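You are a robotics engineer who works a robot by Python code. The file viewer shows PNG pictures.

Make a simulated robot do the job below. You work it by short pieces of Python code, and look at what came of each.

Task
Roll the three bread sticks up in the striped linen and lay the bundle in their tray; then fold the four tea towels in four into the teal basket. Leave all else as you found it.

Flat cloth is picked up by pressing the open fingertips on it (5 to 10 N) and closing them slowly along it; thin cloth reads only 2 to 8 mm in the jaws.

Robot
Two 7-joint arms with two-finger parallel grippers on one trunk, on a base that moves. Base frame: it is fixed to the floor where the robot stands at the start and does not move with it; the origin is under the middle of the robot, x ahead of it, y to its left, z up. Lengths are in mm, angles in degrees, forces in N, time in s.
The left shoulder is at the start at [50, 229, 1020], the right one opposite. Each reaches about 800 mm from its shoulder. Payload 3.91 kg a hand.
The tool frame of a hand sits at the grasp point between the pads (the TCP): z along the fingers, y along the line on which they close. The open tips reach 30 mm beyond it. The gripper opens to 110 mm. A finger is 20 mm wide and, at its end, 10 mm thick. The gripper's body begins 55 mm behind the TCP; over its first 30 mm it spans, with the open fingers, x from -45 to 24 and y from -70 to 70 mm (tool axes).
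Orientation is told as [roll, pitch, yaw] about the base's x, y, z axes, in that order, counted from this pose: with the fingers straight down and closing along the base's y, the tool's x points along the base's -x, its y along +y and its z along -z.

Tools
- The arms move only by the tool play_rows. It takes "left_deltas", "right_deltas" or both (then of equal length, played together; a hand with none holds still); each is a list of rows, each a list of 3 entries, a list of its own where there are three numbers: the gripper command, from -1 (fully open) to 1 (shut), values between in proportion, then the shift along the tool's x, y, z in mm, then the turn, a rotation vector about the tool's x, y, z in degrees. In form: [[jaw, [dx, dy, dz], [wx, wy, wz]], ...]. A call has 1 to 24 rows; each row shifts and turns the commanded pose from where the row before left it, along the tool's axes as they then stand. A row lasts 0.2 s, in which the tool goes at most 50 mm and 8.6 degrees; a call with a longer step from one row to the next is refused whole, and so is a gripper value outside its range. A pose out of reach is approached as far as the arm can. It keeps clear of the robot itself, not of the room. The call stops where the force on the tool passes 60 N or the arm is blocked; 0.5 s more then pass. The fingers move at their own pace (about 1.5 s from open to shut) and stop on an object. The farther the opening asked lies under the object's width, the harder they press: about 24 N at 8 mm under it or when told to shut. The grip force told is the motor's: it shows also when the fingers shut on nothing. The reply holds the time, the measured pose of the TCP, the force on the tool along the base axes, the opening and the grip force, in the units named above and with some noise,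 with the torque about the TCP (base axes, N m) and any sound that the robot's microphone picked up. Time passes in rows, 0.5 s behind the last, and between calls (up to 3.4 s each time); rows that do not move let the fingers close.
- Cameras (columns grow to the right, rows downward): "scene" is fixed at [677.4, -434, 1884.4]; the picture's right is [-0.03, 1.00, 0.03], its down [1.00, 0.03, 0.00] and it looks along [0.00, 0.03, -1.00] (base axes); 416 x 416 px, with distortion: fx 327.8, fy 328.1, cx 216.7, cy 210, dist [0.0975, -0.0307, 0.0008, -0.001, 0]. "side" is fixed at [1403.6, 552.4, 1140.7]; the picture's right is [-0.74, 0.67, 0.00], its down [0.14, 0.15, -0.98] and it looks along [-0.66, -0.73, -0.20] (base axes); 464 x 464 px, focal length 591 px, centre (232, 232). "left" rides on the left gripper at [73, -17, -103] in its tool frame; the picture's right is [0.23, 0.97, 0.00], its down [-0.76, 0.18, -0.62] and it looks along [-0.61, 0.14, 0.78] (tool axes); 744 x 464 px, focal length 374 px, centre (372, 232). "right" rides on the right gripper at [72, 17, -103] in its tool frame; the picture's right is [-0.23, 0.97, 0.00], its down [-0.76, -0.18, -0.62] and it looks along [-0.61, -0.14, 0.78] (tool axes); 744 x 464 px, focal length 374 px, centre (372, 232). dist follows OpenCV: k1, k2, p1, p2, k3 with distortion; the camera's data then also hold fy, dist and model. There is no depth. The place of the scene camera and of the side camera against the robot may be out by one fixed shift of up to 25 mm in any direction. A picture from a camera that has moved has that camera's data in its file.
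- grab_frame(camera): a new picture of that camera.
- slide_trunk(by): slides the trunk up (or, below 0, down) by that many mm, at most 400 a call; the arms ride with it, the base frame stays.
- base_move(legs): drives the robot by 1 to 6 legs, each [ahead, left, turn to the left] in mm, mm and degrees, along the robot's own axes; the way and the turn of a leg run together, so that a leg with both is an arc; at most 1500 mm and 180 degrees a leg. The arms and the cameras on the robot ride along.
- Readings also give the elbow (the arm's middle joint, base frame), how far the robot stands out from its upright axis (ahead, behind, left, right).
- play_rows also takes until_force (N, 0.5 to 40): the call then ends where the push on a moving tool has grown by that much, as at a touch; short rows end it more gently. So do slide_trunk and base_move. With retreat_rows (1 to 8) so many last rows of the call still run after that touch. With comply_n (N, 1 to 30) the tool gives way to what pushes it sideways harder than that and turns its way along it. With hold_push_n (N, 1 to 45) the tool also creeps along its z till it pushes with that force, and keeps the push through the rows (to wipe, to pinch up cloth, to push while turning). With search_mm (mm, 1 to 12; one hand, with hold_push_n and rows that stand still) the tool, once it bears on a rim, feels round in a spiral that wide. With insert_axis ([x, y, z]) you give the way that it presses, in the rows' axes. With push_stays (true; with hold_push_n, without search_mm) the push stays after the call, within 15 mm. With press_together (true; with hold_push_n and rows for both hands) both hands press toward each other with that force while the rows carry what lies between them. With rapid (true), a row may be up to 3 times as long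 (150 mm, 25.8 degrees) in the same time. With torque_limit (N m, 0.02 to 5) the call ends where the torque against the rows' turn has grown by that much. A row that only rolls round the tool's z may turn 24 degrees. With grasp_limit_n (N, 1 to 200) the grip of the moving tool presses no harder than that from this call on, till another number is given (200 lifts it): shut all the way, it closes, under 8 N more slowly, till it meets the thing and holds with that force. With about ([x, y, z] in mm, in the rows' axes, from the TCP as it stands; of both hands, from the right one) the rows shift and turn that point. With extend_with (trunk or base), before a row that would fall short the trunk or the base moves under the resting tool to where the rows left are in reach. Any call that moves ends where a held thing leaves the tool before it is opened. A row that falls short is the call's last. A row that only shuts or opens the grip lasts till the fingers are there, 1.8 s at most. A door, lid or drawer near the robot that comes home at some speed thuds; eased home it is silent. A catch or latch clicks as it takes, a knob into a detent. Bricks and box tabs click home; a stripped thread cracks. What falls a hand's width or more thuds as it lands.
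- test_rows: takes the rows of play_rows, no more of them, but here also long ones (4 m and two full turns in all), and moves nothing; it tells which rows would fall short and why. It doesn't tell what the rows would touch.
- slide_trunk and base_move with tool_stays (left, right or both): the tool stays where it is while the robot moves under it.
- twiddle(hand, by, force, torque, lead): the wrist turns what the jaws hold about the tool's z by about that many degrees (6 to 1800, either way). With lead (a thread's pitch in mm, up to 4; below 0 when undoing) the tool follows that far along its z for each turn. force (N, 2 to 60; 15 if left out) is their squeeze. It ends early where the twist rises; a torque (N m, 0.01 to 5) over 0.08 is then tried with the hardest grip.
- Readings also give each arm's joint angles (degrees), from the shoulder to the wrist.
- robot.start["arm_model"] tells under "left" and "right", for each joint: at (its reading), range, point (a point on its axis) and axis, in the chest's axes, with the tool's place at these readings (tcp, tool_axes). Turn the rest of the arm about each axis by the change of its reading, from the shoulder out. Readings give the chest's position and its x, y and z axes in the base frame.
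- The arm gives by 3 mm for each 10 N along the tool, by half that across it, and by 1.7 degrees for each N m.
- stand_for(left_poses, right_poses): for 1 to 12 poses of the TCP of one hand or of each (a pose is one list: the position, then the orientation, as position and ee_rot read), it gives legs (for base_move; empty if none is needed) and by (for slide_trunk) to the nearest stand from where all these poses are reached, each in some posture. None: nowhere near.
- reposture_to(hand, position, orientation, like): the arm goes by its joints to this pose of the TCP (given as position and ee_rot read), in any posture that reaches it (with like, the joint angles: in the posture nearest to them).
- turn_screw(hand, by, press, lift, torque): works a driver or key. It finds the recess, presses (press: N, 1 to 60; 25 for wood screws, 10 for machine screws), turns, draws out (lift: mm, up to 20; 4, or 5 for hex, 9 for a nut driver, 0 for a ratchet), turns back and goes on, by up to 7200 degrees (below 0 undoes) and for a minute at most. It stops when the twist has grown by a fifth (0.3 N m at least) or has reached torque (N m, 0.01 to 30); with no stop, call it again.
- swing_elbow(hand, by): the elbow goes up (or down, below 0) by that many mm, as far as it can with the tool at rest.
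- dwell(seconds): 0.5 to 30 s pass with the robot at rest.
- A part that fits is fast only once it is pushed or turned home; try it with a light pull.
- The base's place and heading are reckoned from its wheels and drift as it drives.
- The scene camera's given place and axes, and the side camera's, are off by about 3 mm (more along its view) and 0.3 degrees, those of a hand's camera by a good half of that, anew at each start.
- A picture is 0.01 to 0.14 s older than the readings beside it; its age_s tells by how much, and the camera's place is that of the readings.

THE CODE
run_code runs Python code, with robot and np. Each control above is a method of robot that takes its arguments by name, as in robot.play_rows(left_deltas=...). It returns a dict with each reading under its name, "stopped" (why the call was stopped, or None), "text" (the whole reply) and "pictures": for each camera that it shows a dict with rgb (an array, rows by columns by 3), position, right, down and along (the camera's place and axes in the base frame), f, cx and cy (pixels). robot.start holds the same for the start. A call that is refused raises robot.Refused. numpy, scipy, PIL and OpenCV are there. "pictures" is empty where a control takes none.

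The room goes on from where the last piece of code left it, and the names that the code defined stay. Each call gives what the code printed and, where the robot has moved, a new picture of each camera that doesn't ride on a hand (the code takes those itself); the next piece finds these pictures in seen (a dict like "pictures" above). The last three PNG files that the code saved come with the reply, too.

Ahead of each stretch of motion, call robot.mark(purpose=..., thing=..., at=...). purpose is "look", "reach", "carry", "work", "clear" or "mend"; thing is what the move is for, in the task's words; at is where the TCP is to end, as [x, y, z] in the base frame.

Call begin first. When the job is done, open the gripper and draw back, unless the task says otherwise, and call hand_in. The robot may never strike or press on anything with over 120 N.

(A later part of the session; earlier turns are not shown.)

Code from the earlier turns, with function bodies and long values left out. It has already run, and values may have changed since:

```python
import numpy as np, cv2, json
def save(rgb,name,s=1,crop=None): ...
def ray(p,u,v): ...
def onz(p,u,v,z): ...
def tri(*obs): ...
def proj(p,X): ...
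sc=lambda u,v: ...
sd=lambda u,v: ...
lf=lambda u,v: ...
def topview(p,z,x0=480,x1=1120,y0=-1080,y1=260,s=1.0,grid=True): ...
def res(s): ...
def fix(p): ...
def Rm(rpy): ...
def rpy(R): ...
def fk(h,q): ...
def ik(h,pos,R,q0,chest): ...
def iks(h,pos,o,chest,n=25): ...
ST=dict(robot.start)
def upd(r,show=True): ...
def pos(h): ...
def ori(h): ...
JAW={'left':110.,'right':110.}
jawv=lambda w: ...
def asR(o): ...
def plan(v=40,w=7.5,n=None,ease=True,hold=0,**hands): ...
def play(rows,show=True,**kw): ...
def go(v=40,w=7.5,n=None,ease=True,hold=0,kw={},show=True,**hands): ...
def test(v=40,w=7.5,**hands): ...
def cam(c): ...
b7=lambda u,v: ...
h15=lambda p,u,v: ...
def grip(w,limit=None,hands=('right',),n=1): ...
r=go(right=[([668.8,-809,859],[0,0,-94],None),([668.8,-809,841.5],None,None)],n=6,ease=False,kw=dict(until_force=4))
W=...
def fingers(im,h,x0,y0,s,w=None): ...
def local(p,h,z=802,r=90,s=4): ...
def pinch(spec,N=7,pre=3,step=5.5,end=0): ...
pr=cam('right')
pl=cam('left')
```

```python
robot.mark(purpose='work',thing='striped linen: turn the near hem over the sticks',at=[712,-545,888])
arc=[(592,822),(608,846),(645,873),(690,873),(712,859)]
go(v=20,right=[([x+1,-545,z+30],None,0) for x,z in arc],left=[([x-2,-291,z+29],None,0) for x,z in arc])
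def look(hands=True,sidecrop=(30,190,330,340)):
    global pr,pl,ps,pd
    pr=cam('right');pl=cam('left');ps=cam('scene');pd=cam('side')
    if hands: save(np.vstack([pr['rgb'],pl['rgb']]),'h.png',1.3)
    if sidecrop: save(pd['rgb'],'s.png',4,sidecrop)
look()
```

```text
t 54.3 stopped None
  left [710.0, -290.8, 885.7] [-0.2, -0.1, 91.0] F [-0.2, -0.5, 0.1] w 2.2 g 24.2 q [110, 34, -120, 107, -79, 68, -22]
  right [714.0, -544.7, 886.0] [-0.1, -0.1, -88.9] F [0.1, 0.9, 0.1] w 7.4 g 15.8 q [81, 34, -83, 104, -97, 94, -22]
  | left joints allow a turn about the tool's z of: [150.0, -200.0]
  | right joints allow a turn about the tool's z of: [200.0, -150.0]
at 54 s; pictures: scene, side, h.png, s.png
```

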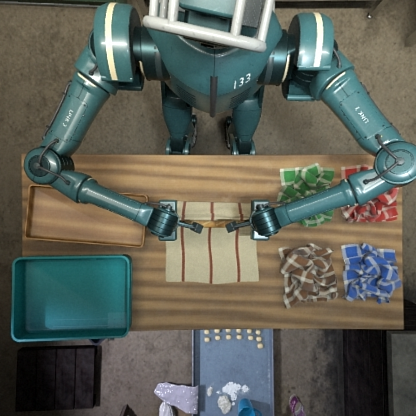

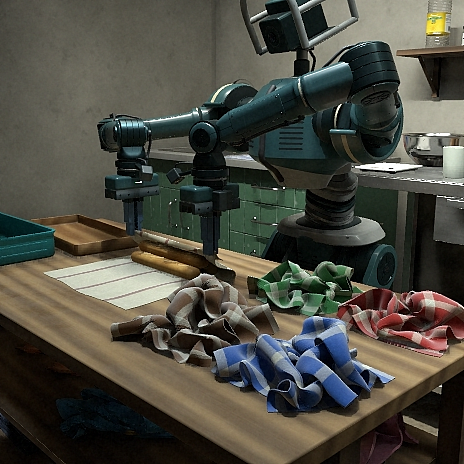

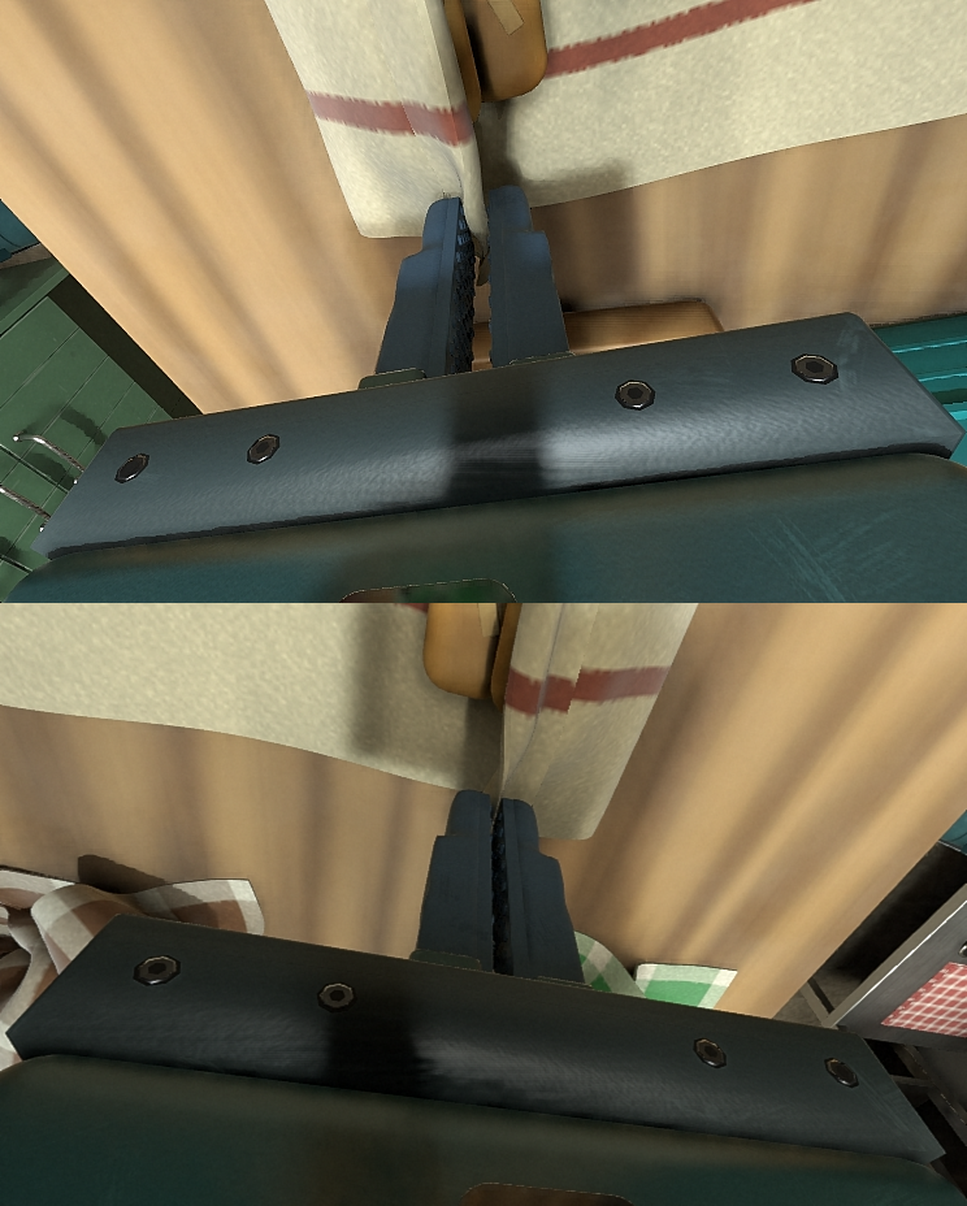

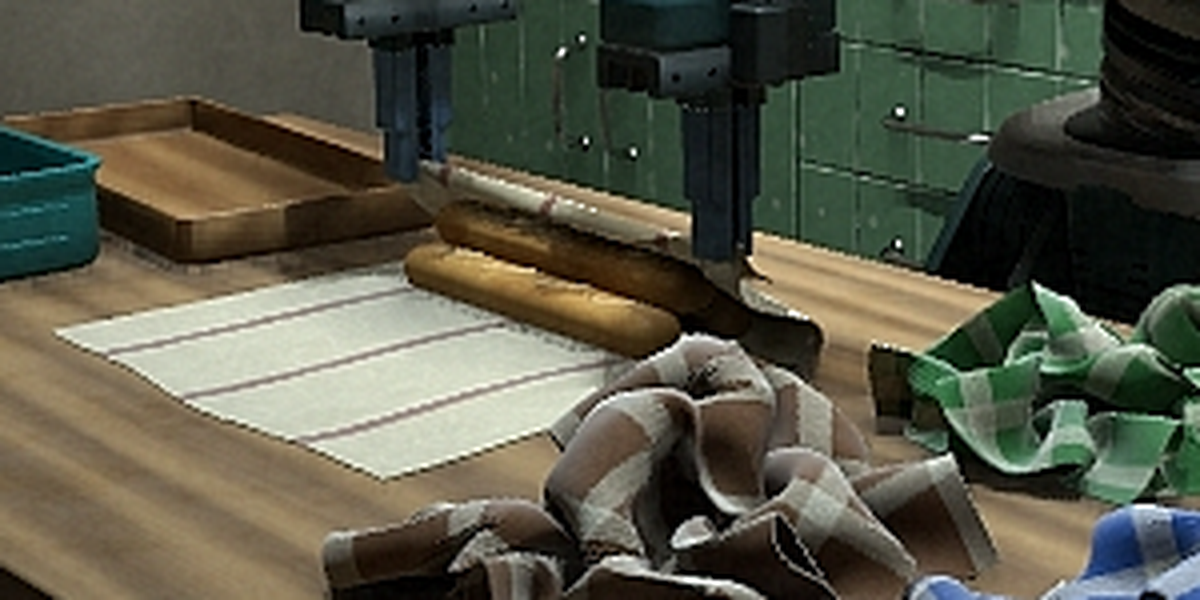

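```python
go(right=[([721,-545,881],None,0)],left=[([718,-291,880],None,0)],n=2,show=False)
robot.mark(purpose='clear',thing='striped linen',at=[775,-545,905])
go(v=9,ease=False,right=[([728,-545,882],None,20),([745,-545,881],None,42),([765,-545,878],None,44),([782,-545,892],None,44)],left=[([725,-291,881],None,20),([742,-291,880],None,42),([762,-291,877],None,44),([779,-291,891],None,44)])
look()
```

```text
t 57.1 stopped None
  left [778.9, -290.5, 890.8] [-0.2, -0.1, 91.1] F [0.0, 0.2, 0.2] w 42.4 g 0.2 q [106, 29, -117, 90, -75, 72, -34]
  right [782.2, -544.9, 892.5] [-0.1, 0.0, -88.9] F [0.0, 0.2, 0.1] w 42.2 g 0.0 q [83, 28, -83, 86, -96, 94, -34]
  | left joints allow a turn about the tool's z of: [140.0, -210.0]
  | right joints allow a turn about the tool's z of: [210.0, -130.0]
at 57 s; pictures: scene, side, h.png, s.png
```

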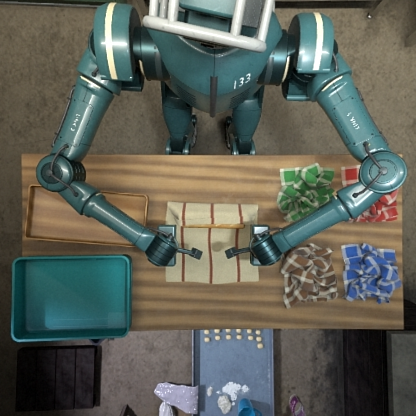

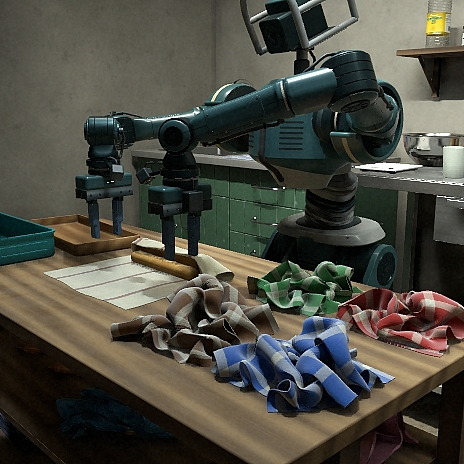

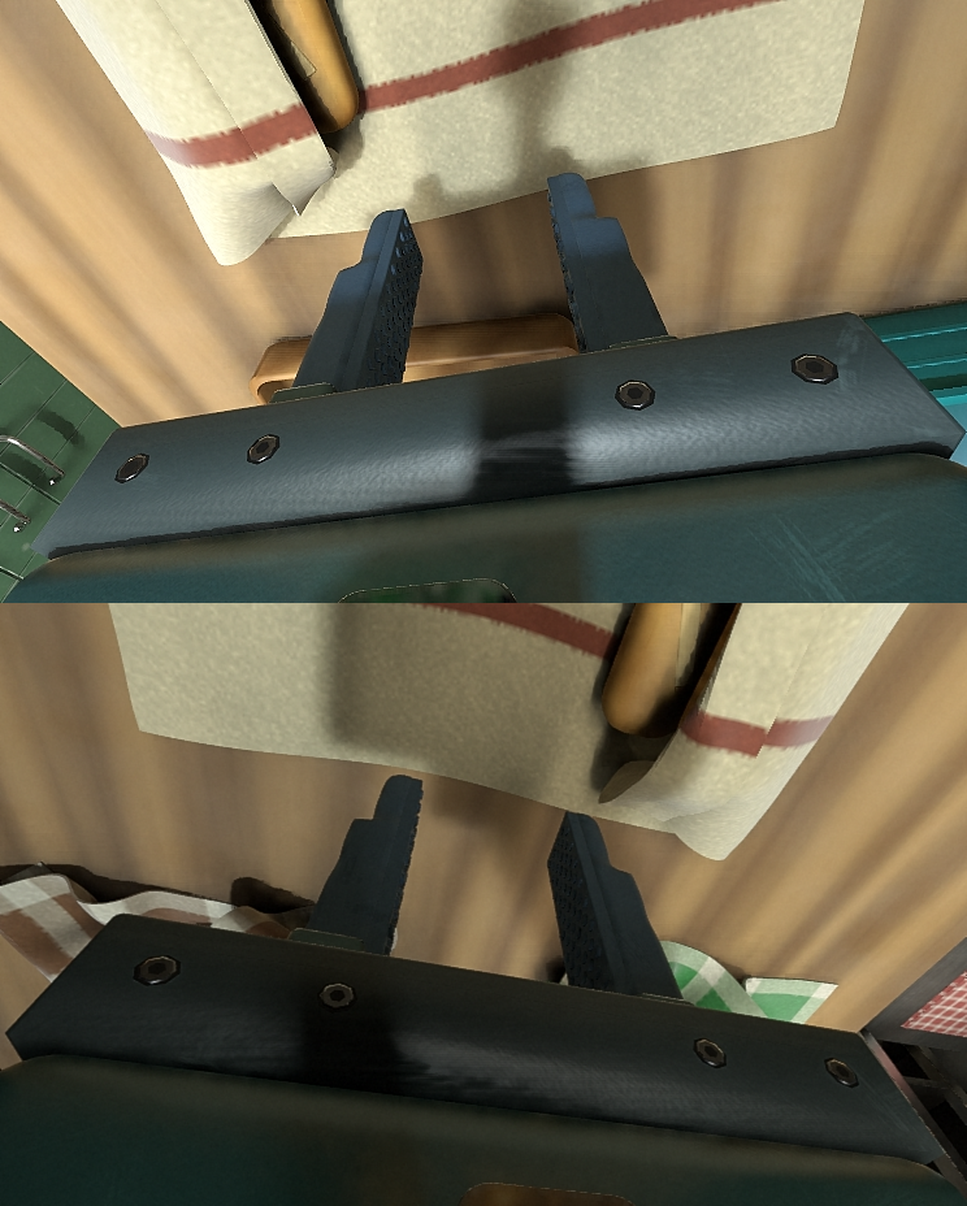

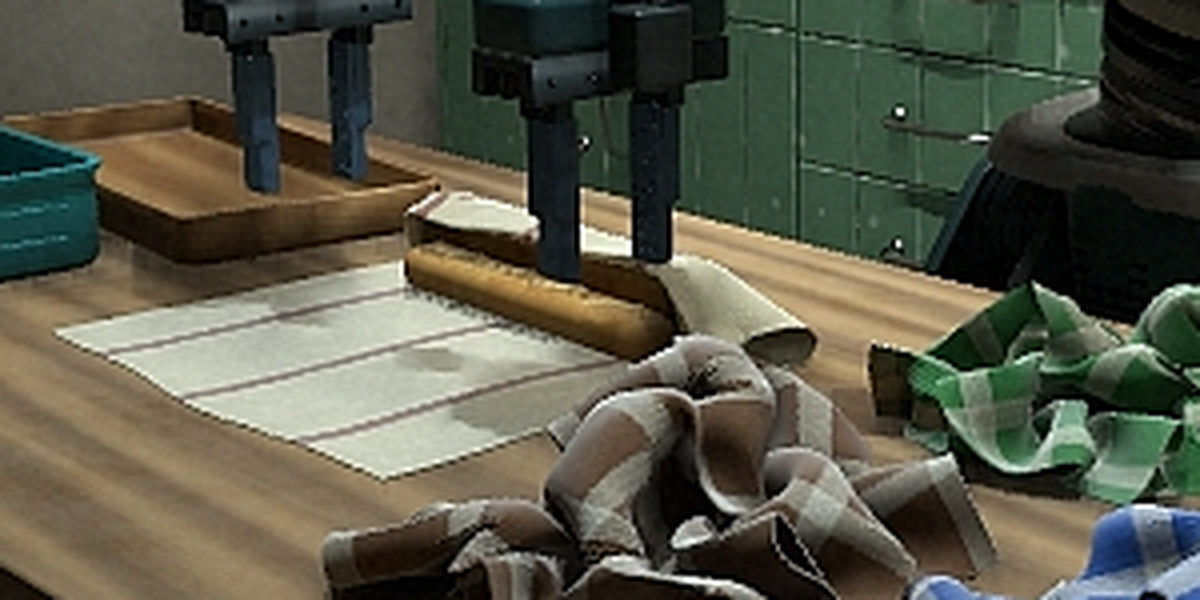

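```python
robot.mark(purpose='work',thing='striped linen: smooth the hem round the sticks',at=[699,-420,884])
W=dict(right=[([740,-490,915],[0,0,-45],80),([702,-424,908],[0,0,-3],110),([699,-420,894],[0,0,1],110)],
       left=[([820,-250,910],None,38),([870,-245,905],None,38),([880,-245,900],None,38)])
test(**W);go(**W)
go(right=[([699,-420,876],None,None)],n=8,ease=False,kw=dict(until_force=1.0))
look()
```

```text
14 rows: every row is in reach
t 60.3 stopped None
  left [879.8, -244.9, 899.1] [0.0, -0.1, 91.1] F [-0.1, 0.2, 0.4] w 39.4 g 0.0 q [100, 22, -115, 57, -70, 78, -57]
  right [698.5, -420.2, 892.7] [-0.1, 0.0, 1.1] F [0.4, 0.2, 0.1] w 109.6 g 0.1 q [84, 13, -86, 94, -96, 93, -101]
  | left joints allow a turn about the tool's z of: [110.0, -230.0]
  | right joints allow a turn about the tool's z of: [280.0, -70.0]
t 62.5 stopped stopped in row 8 (right hand): the force on the tool changed by as much as was asked; the commanded pose now lies on the row's line, as far along as the tool got
  left [879.6, -244.9, 899.4] [-0.1, -0.1, 91.1] F [0.0, 0.2, 0.3] w 39.4 g 0.0 q [100, 22, -115, 58, -70, 78, -57]
  right [699.6, -420.5, 879.0] [0.0, -0.1, 0.9] F [0.7, 0.1, 1.3] w 109.6 g 0.1 q [83, 13, -87, 94, -97, 92, -101]
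  | right joints allow a turn about the tool's z of: [280.0, -70.0]
  | stopped in row 8 (right hand): the force on the tool changed by as much as was asked; the commanded pose now lies on the row's line, as far along as the tool got
at 63 s; pictures: scene, side, h.png, s.png
```

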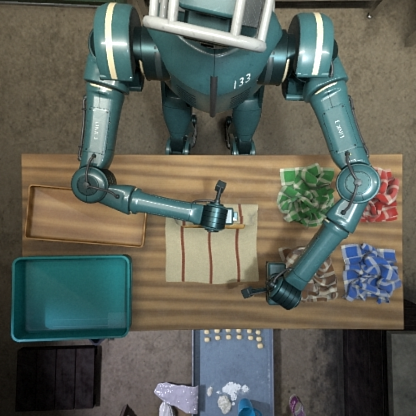

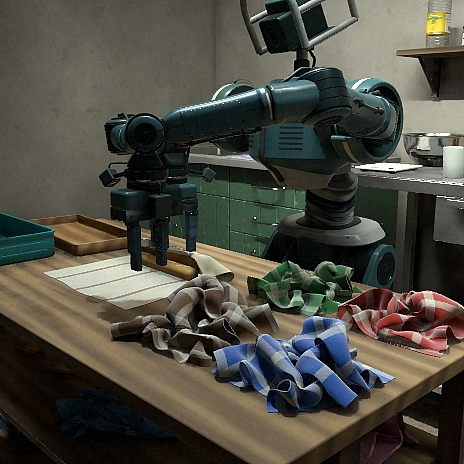

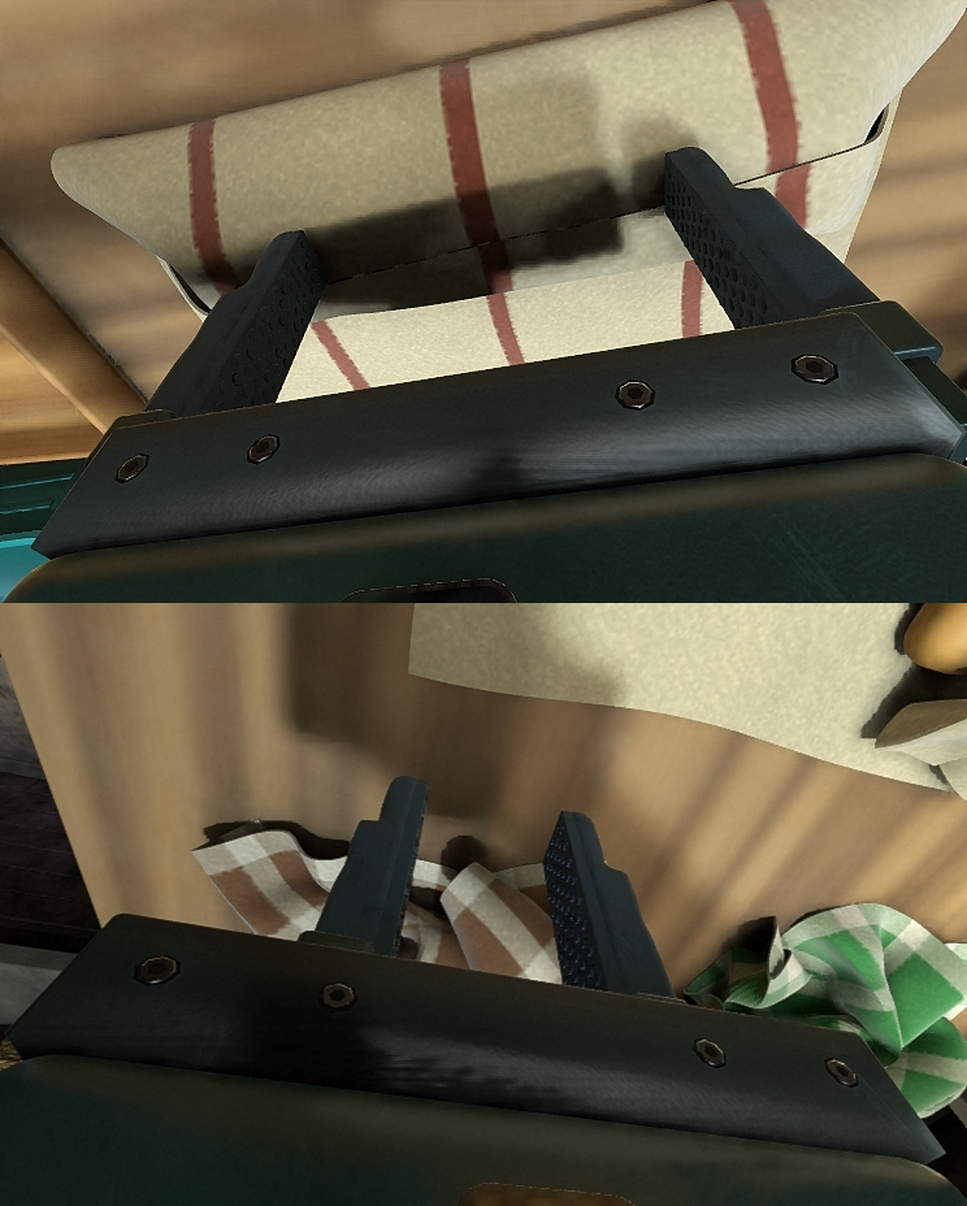

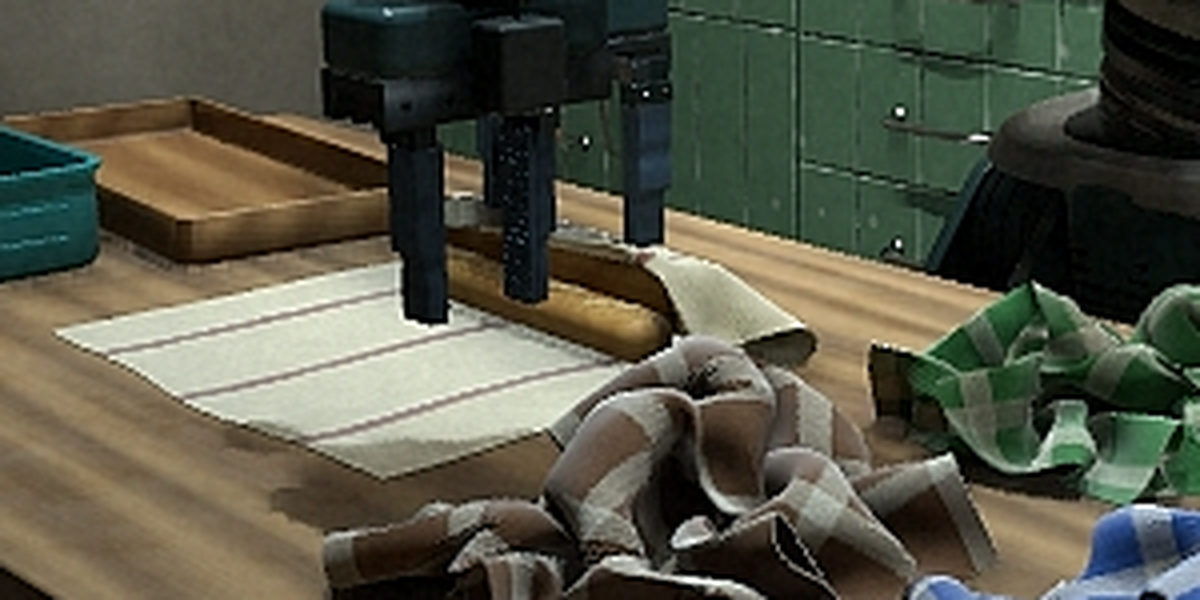

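```python
go(v=7,ease=False,right=[([706,-420.5,880],None,None),([724,-420.5,880],None,None),([736,-420.5,874],None,None),([748,-420.5,862],None,None),([762,-420.5,858],None,None),([785,-425,868],None,None)])
look()
```

```text
t 66.0 stopped None
  left [879.7, -244.9, 899.4] [-0.1, -0.1, 91.1] F [-0.1, 0.2, 0.2] w 39.4 g 0.0 q [100, 22, -115, 58, -70, 78, -57]
  right [784.8, -424.7, 868.4] [-0.1, 0.0, 1.0] F [0.2, -0.1, 0.0] w 109.6 g 0.0 q [83, 8, -87, 72, -97, 90, -118]
  | right joints allow a turn about the tool's z of: [290.0, -50.0]
at 66 s; pictures: scene, side, h.png, s.png
```

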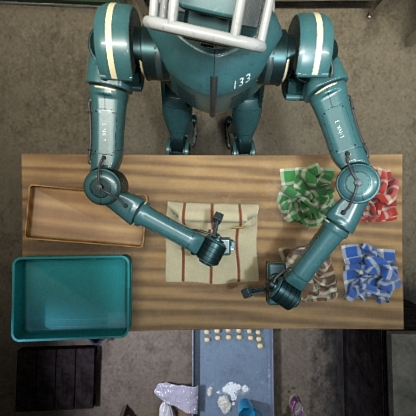

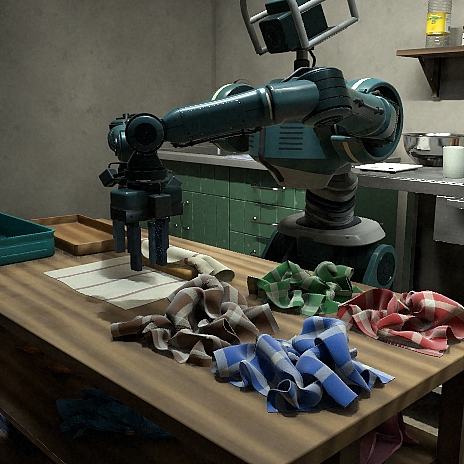

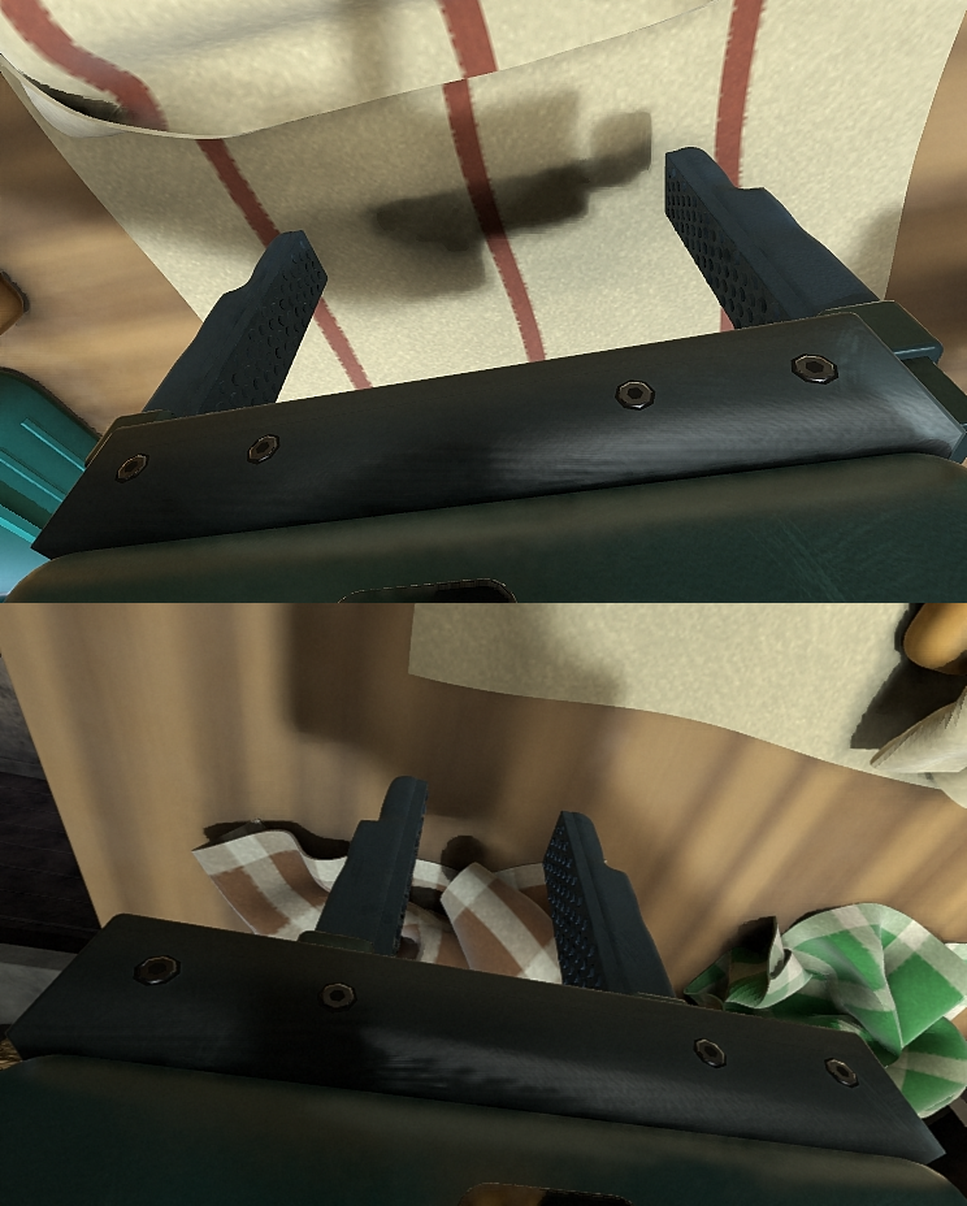

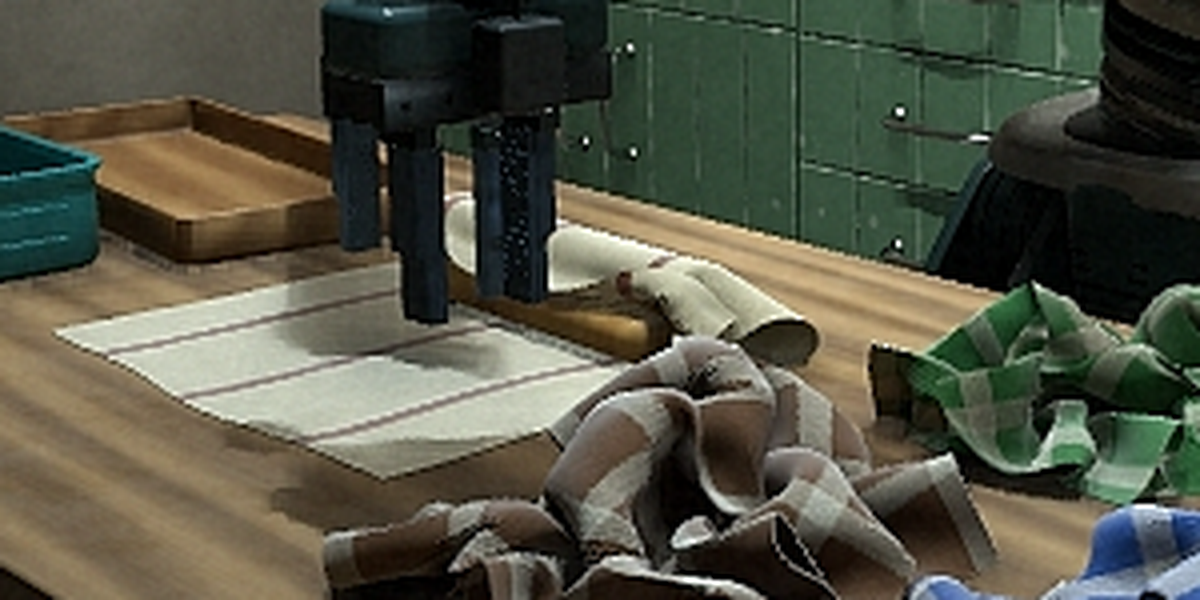

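```python
robot.mark(purpose='reach',thing='far hem of the linen',at=[893,-542,831])
W=dict(right=[([840,-485,880],[0,0,-45],70),([893,-542,856],[0,0,-89],38)],
       left=[([886,-265,880],None,38),([889,-290,856],None,38)])
test(**W);go(**W)
look(hands=False)
save(np.hstack([local(pr,'right'),local(pl,'left')]),'t.png')
save(topview(ps,830,600,960,-620,-220,2.5),'top.png')
```

```text
15 rows: every row is in reach
t 69.5 stopped None
  left [889.5, -290.1, 856.4] [-0.1, -0.1, 91.1] F [0.0, 0.2, 0.2] w 39.4 g 0.0 q [94, 13, -114, 49, -71, 76, -56]
  right [893.2, -541.5, 855.6] [0.1, 0.2, -88.7] F [0.2, 0.1, 0.0] w 39.6 g 0.0 q [83, 9, -84, 43, -98, 87, -58]
  | left joints allow a turn about the tool's z of: [110.0, -230.0]
  | right joints allow a turn about the tool's z of: [230.0, -110.0]
at 69 s; pictures: scene, side, s.png, t.png, top.png
```

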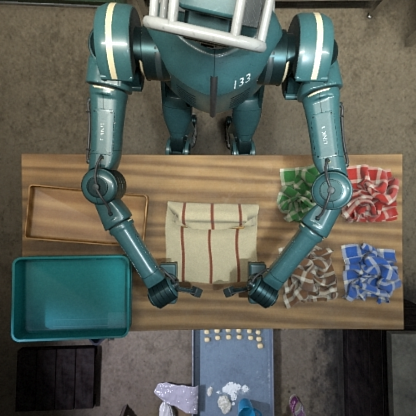

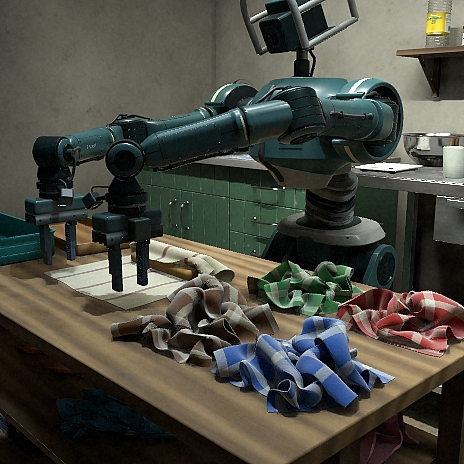

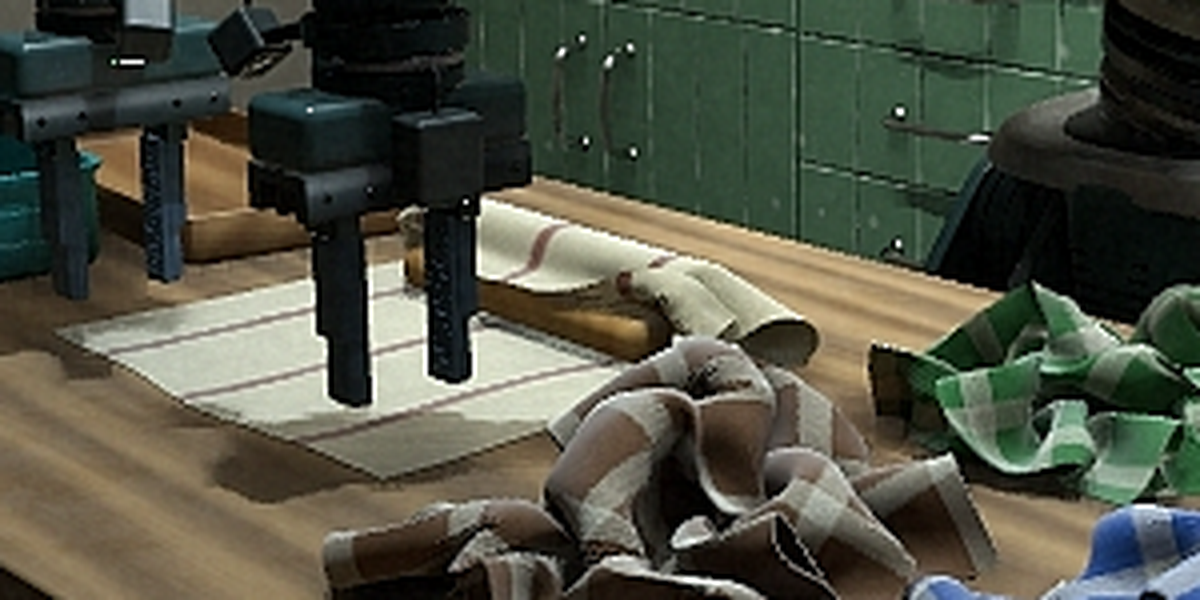

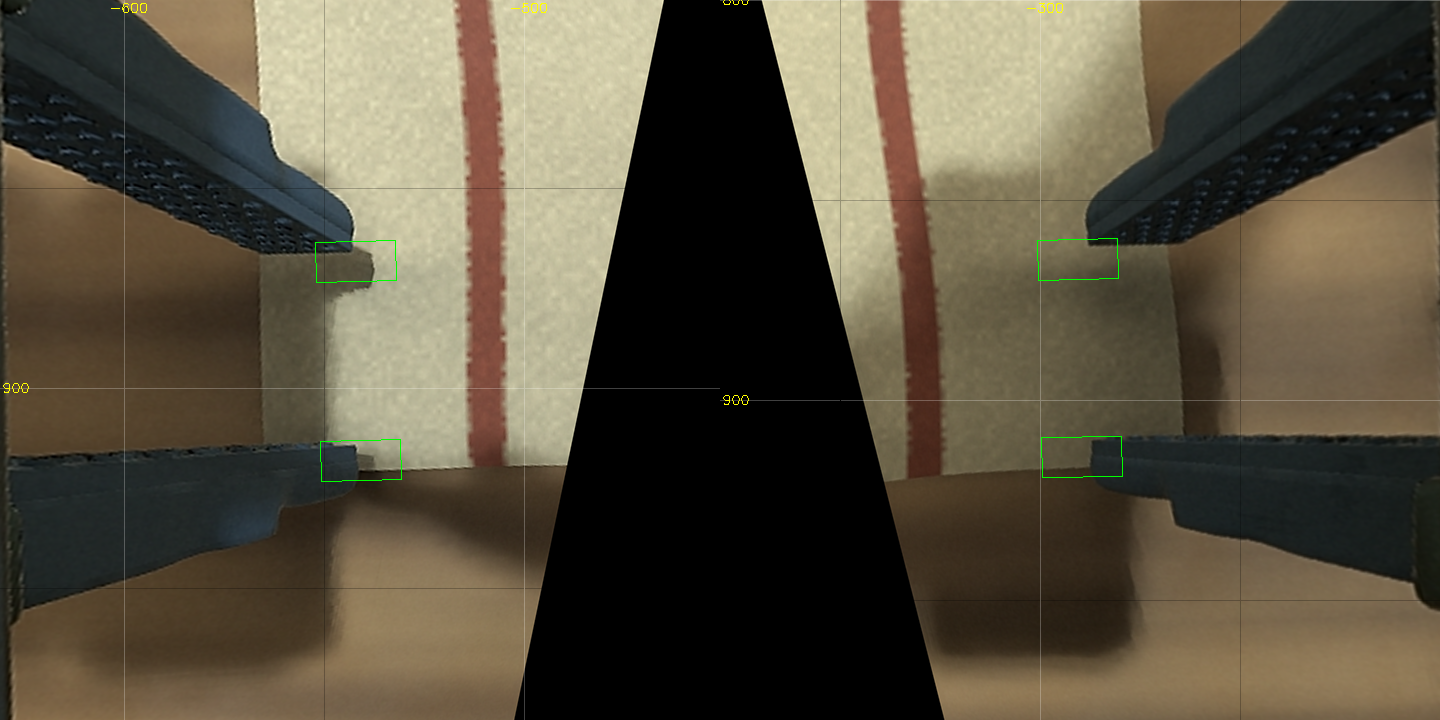

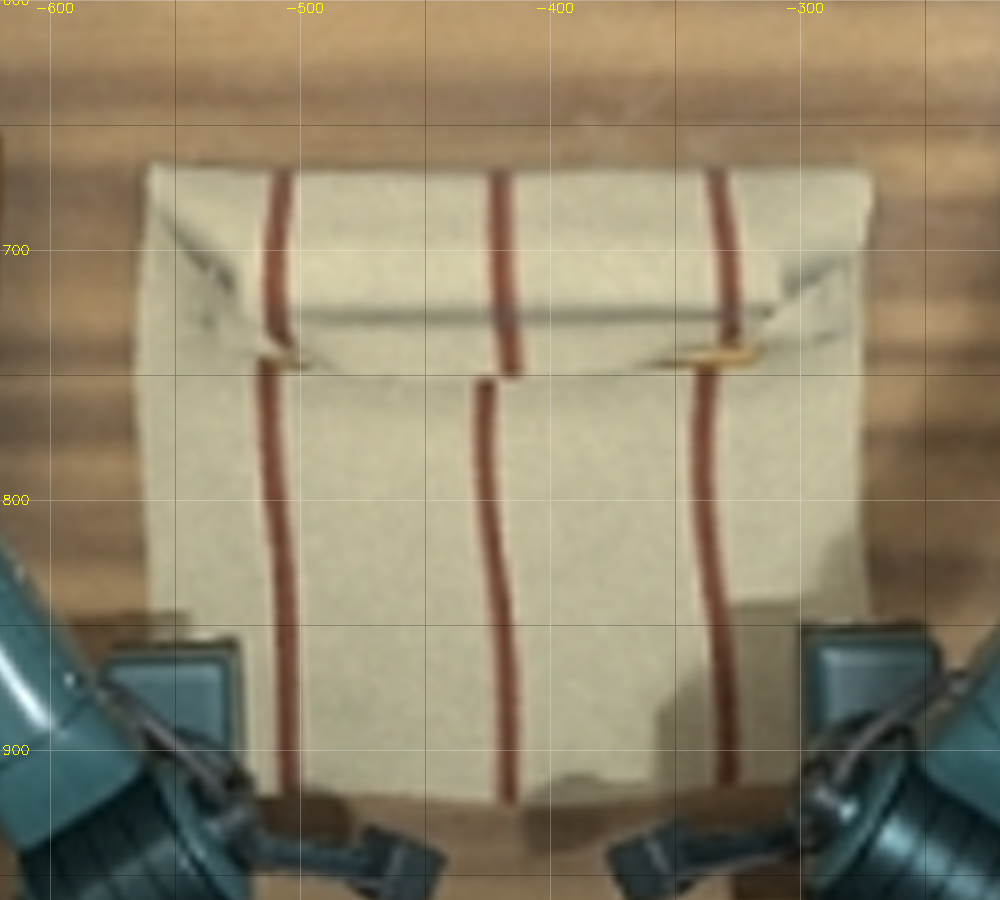

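```python
go(right=[([894,-542,835],None,None)],left=[([890,-290,833.5],None,None)],n=3,show=False)
pinch(dict(right=[-16,0,0],left=[-16,0,0]),pre=4)
look(sidecrop=None)
```

```text
t 73.2 stopped None
  left [874.2, -291.5, 830.1] [-0.4, -0.1, 91.1] F [1.8, -0.4, 6.1] w 7.7 g 20.2 q [93, 16, -116, 55, -73, 72, -52]
  right [879.1, -542.2, 833.1] [0.1, 0.1, -88.7] F [1.9, 1.0, 8.3] w 2.6 g 6.9 q [80, 12, -85, 48, -99, 85, -55]
  | left joints allow a turn about the tool's z of: [120.0, -230.0]
  | right joints allow a turn about the tool's z of: [230.0, -110.0]
at 73 s; pictures: scene, side, h.png
```

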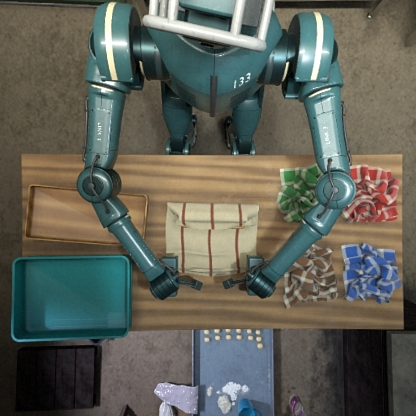

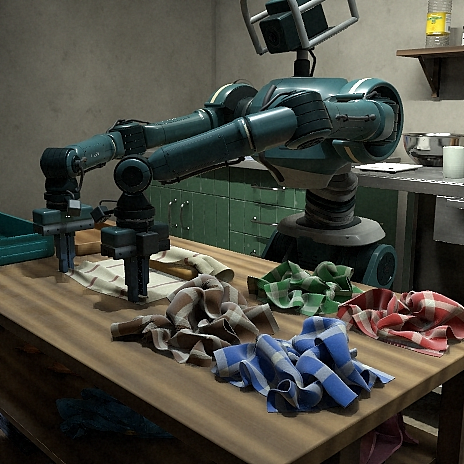

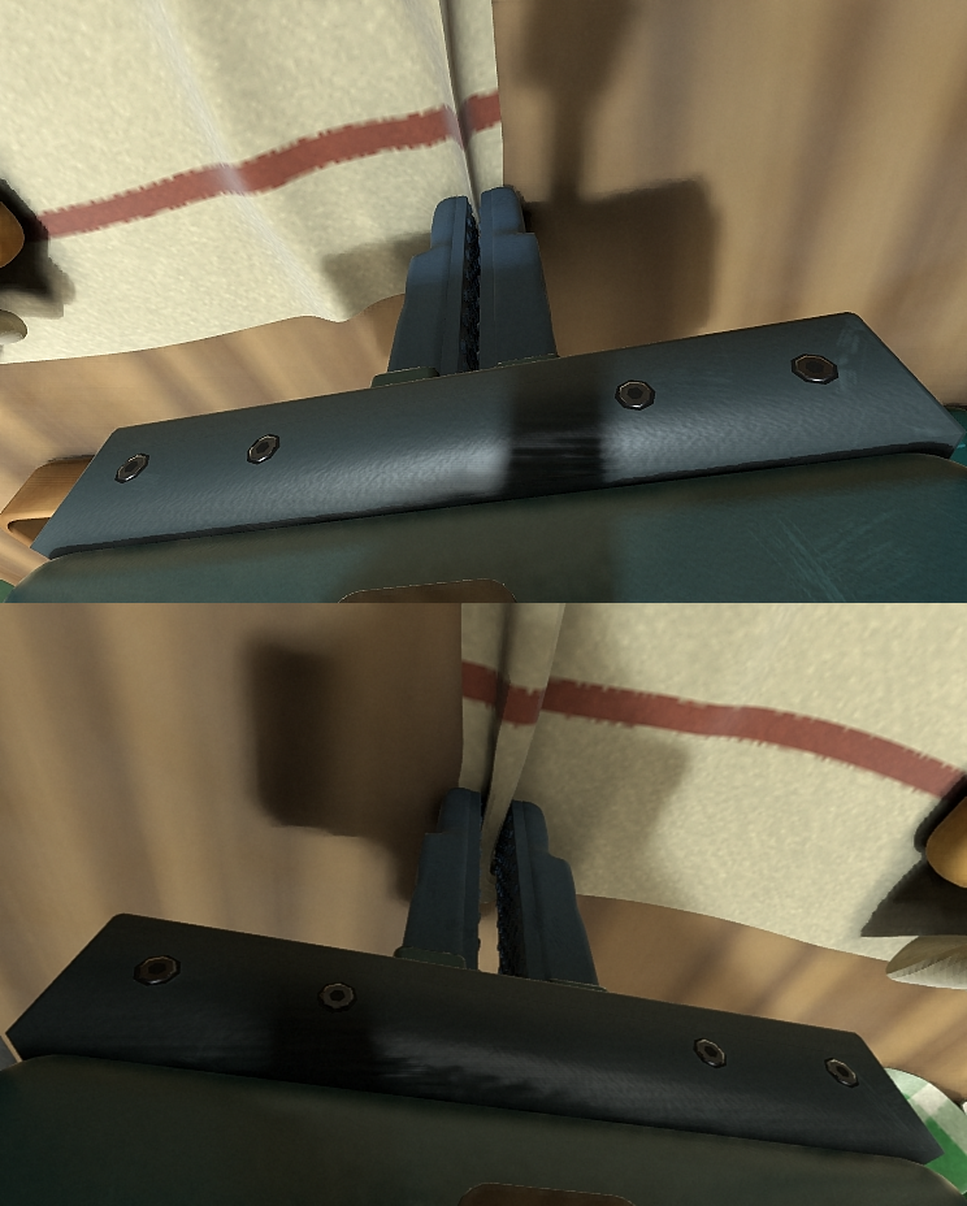

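```python
robot.mark(purpose='work',thing='striped linen: wind it round the sticks',at=[658,-542,858])
arc=[(873,826),(860,862),(832,899),(790,925),(742,933),(684,912),(654,872),(650,848),(657,827)]
go(v=25,right=[([x+2,-543,z+31],None,0) for x,z in arc],left=[([x-2,-291,z+29],None,0) for x,z in arc])
look()
save(topview(ps,830,560,920,-620,-220,2.5),'top.png')
```

```text
t 77.0 stopped None
  left [654.5, -289.9, 852.3] [-0.1, -0.2, 91.2] F [0.1, -0.4, 0.4] w 7.7 g 19.4 q [107, 37, -122, 119, -88, 66, -11]
  right [658.1, -542.2, 853.3] [-0.1, 0.0, -88.8] F [0.0, 0.7, 0.2] w 2.5 g 6.4 q [77, 37, -86, 116, -101, 91, -13]
  | left joints allow a turn about the tool's z of: [160.0, -190.0]
  | right joints allow a turn about the tool's z of: [190.0, -160.0]
at 77 s; pictures: scene, side, h.png, s.png, top.png
```

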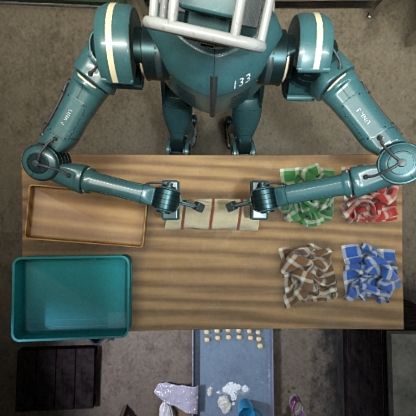

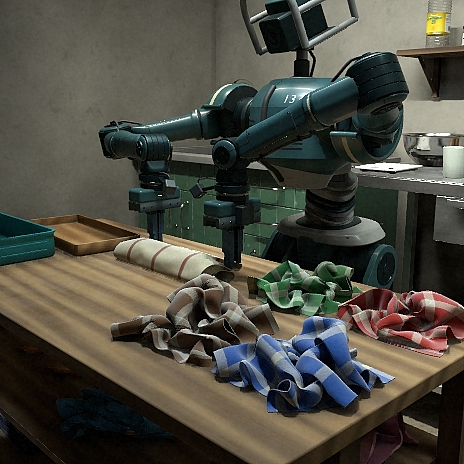

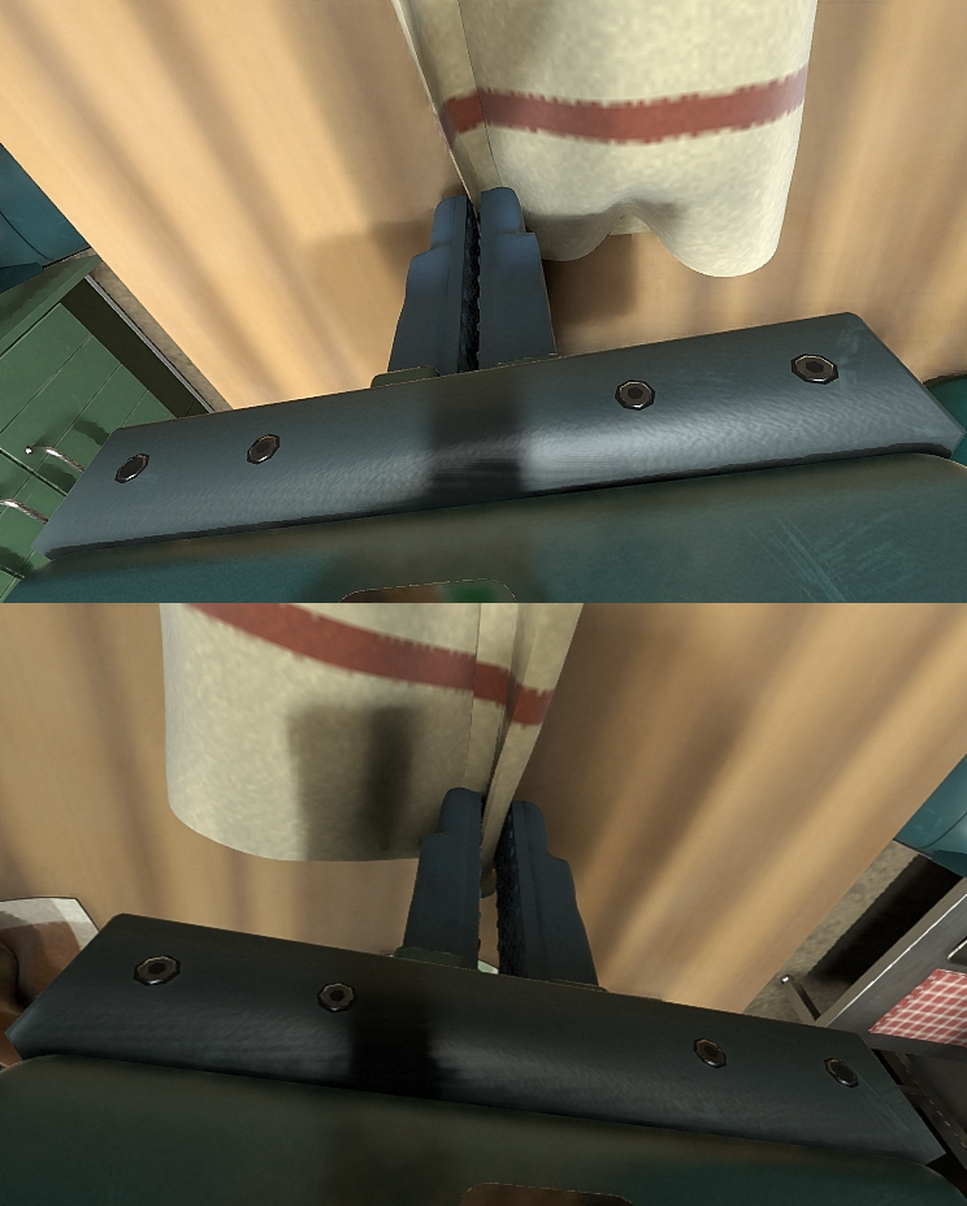

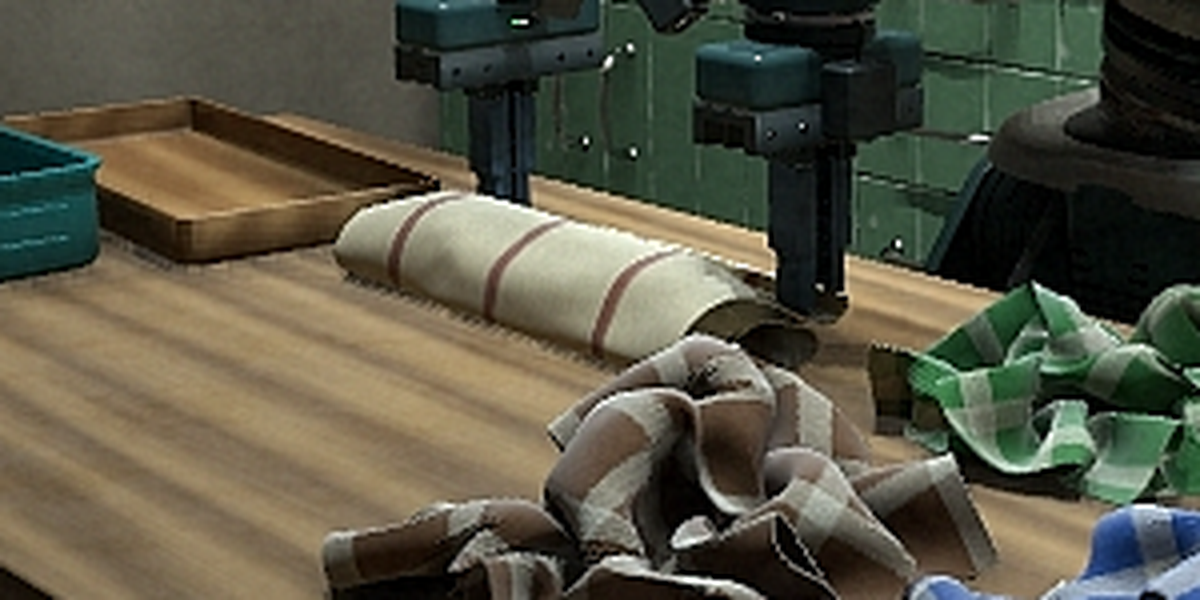

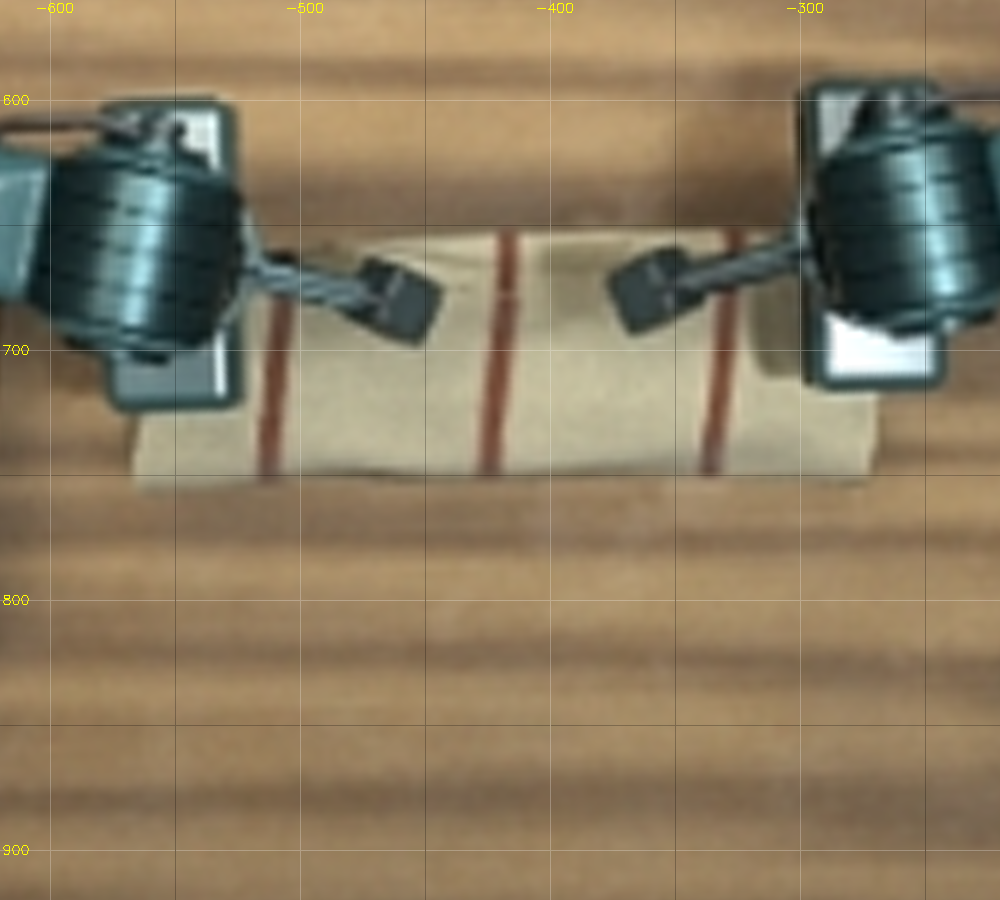

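```python
go(right=[([651,-543,837],None,0)],left=[([648,-290,835],None,0)],n=3,show=True)
robot.mark(purpose='clear',thing='striped linen',at=[590,-543,860])
pts=[(643,804.5,16),(630,804,32),(605,803.5,34),(592,803.5,34),(578,815,36)]
go(v=9,ease=False,right=[([x+1.5,-543,z+31.3],None,w) for x,z,w in pts],left=[([x-1.5,-290,z+29],None,w) for x,z,w in pts])
look()
save(topview(ps,830,560,820,-620,-220,2.5),'top.png')
```

```text
t 78.1 stopped None
  left [647.7, -290.2, 835.7] [-0.1, -0.1, 91.2] F [-0.2, -1.0, 1.3] w 7.7 g 19.5 q [106, 37, -124, 120, -90, 63, -9]
  right [650.4, -543.1, 837.4] [0.0, 0.1, -88.8] F [0.1, 1.7, 1.3] w 2.6 g 7.0 q [75, 38, -87, 117, -103, 90, -13]
  | left joints allow a turn about the tool's z of: [160.0, -180.0]
  | right joints allow a turn about the tool's z of: [190.0, -160.0]
t 80.4 stopped None
  left [576.8, -289.5, 843.8] [-0.2, 0.0, 91.2] F [0.2, 0.2, 0.1] w 35.9 g 0.0 q [108, 39, -125, 135, -96, 64, 4]
  right [580.3, -543.3, 846.5] [0.2, 0.1, -88.9] F [0.5, 0.3, 0.0] w 36.1 g 0.1 q [74, 40, -88, 132, -105, 92, 0]
  | left joints allow a turn about the tool's z of: [170.0, -170.0]
  | right joints allow a turn about the tool's z of: [180.0, -170.0]
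at 80 s; pictures: scene, side, h.png, s.png, top.png
```

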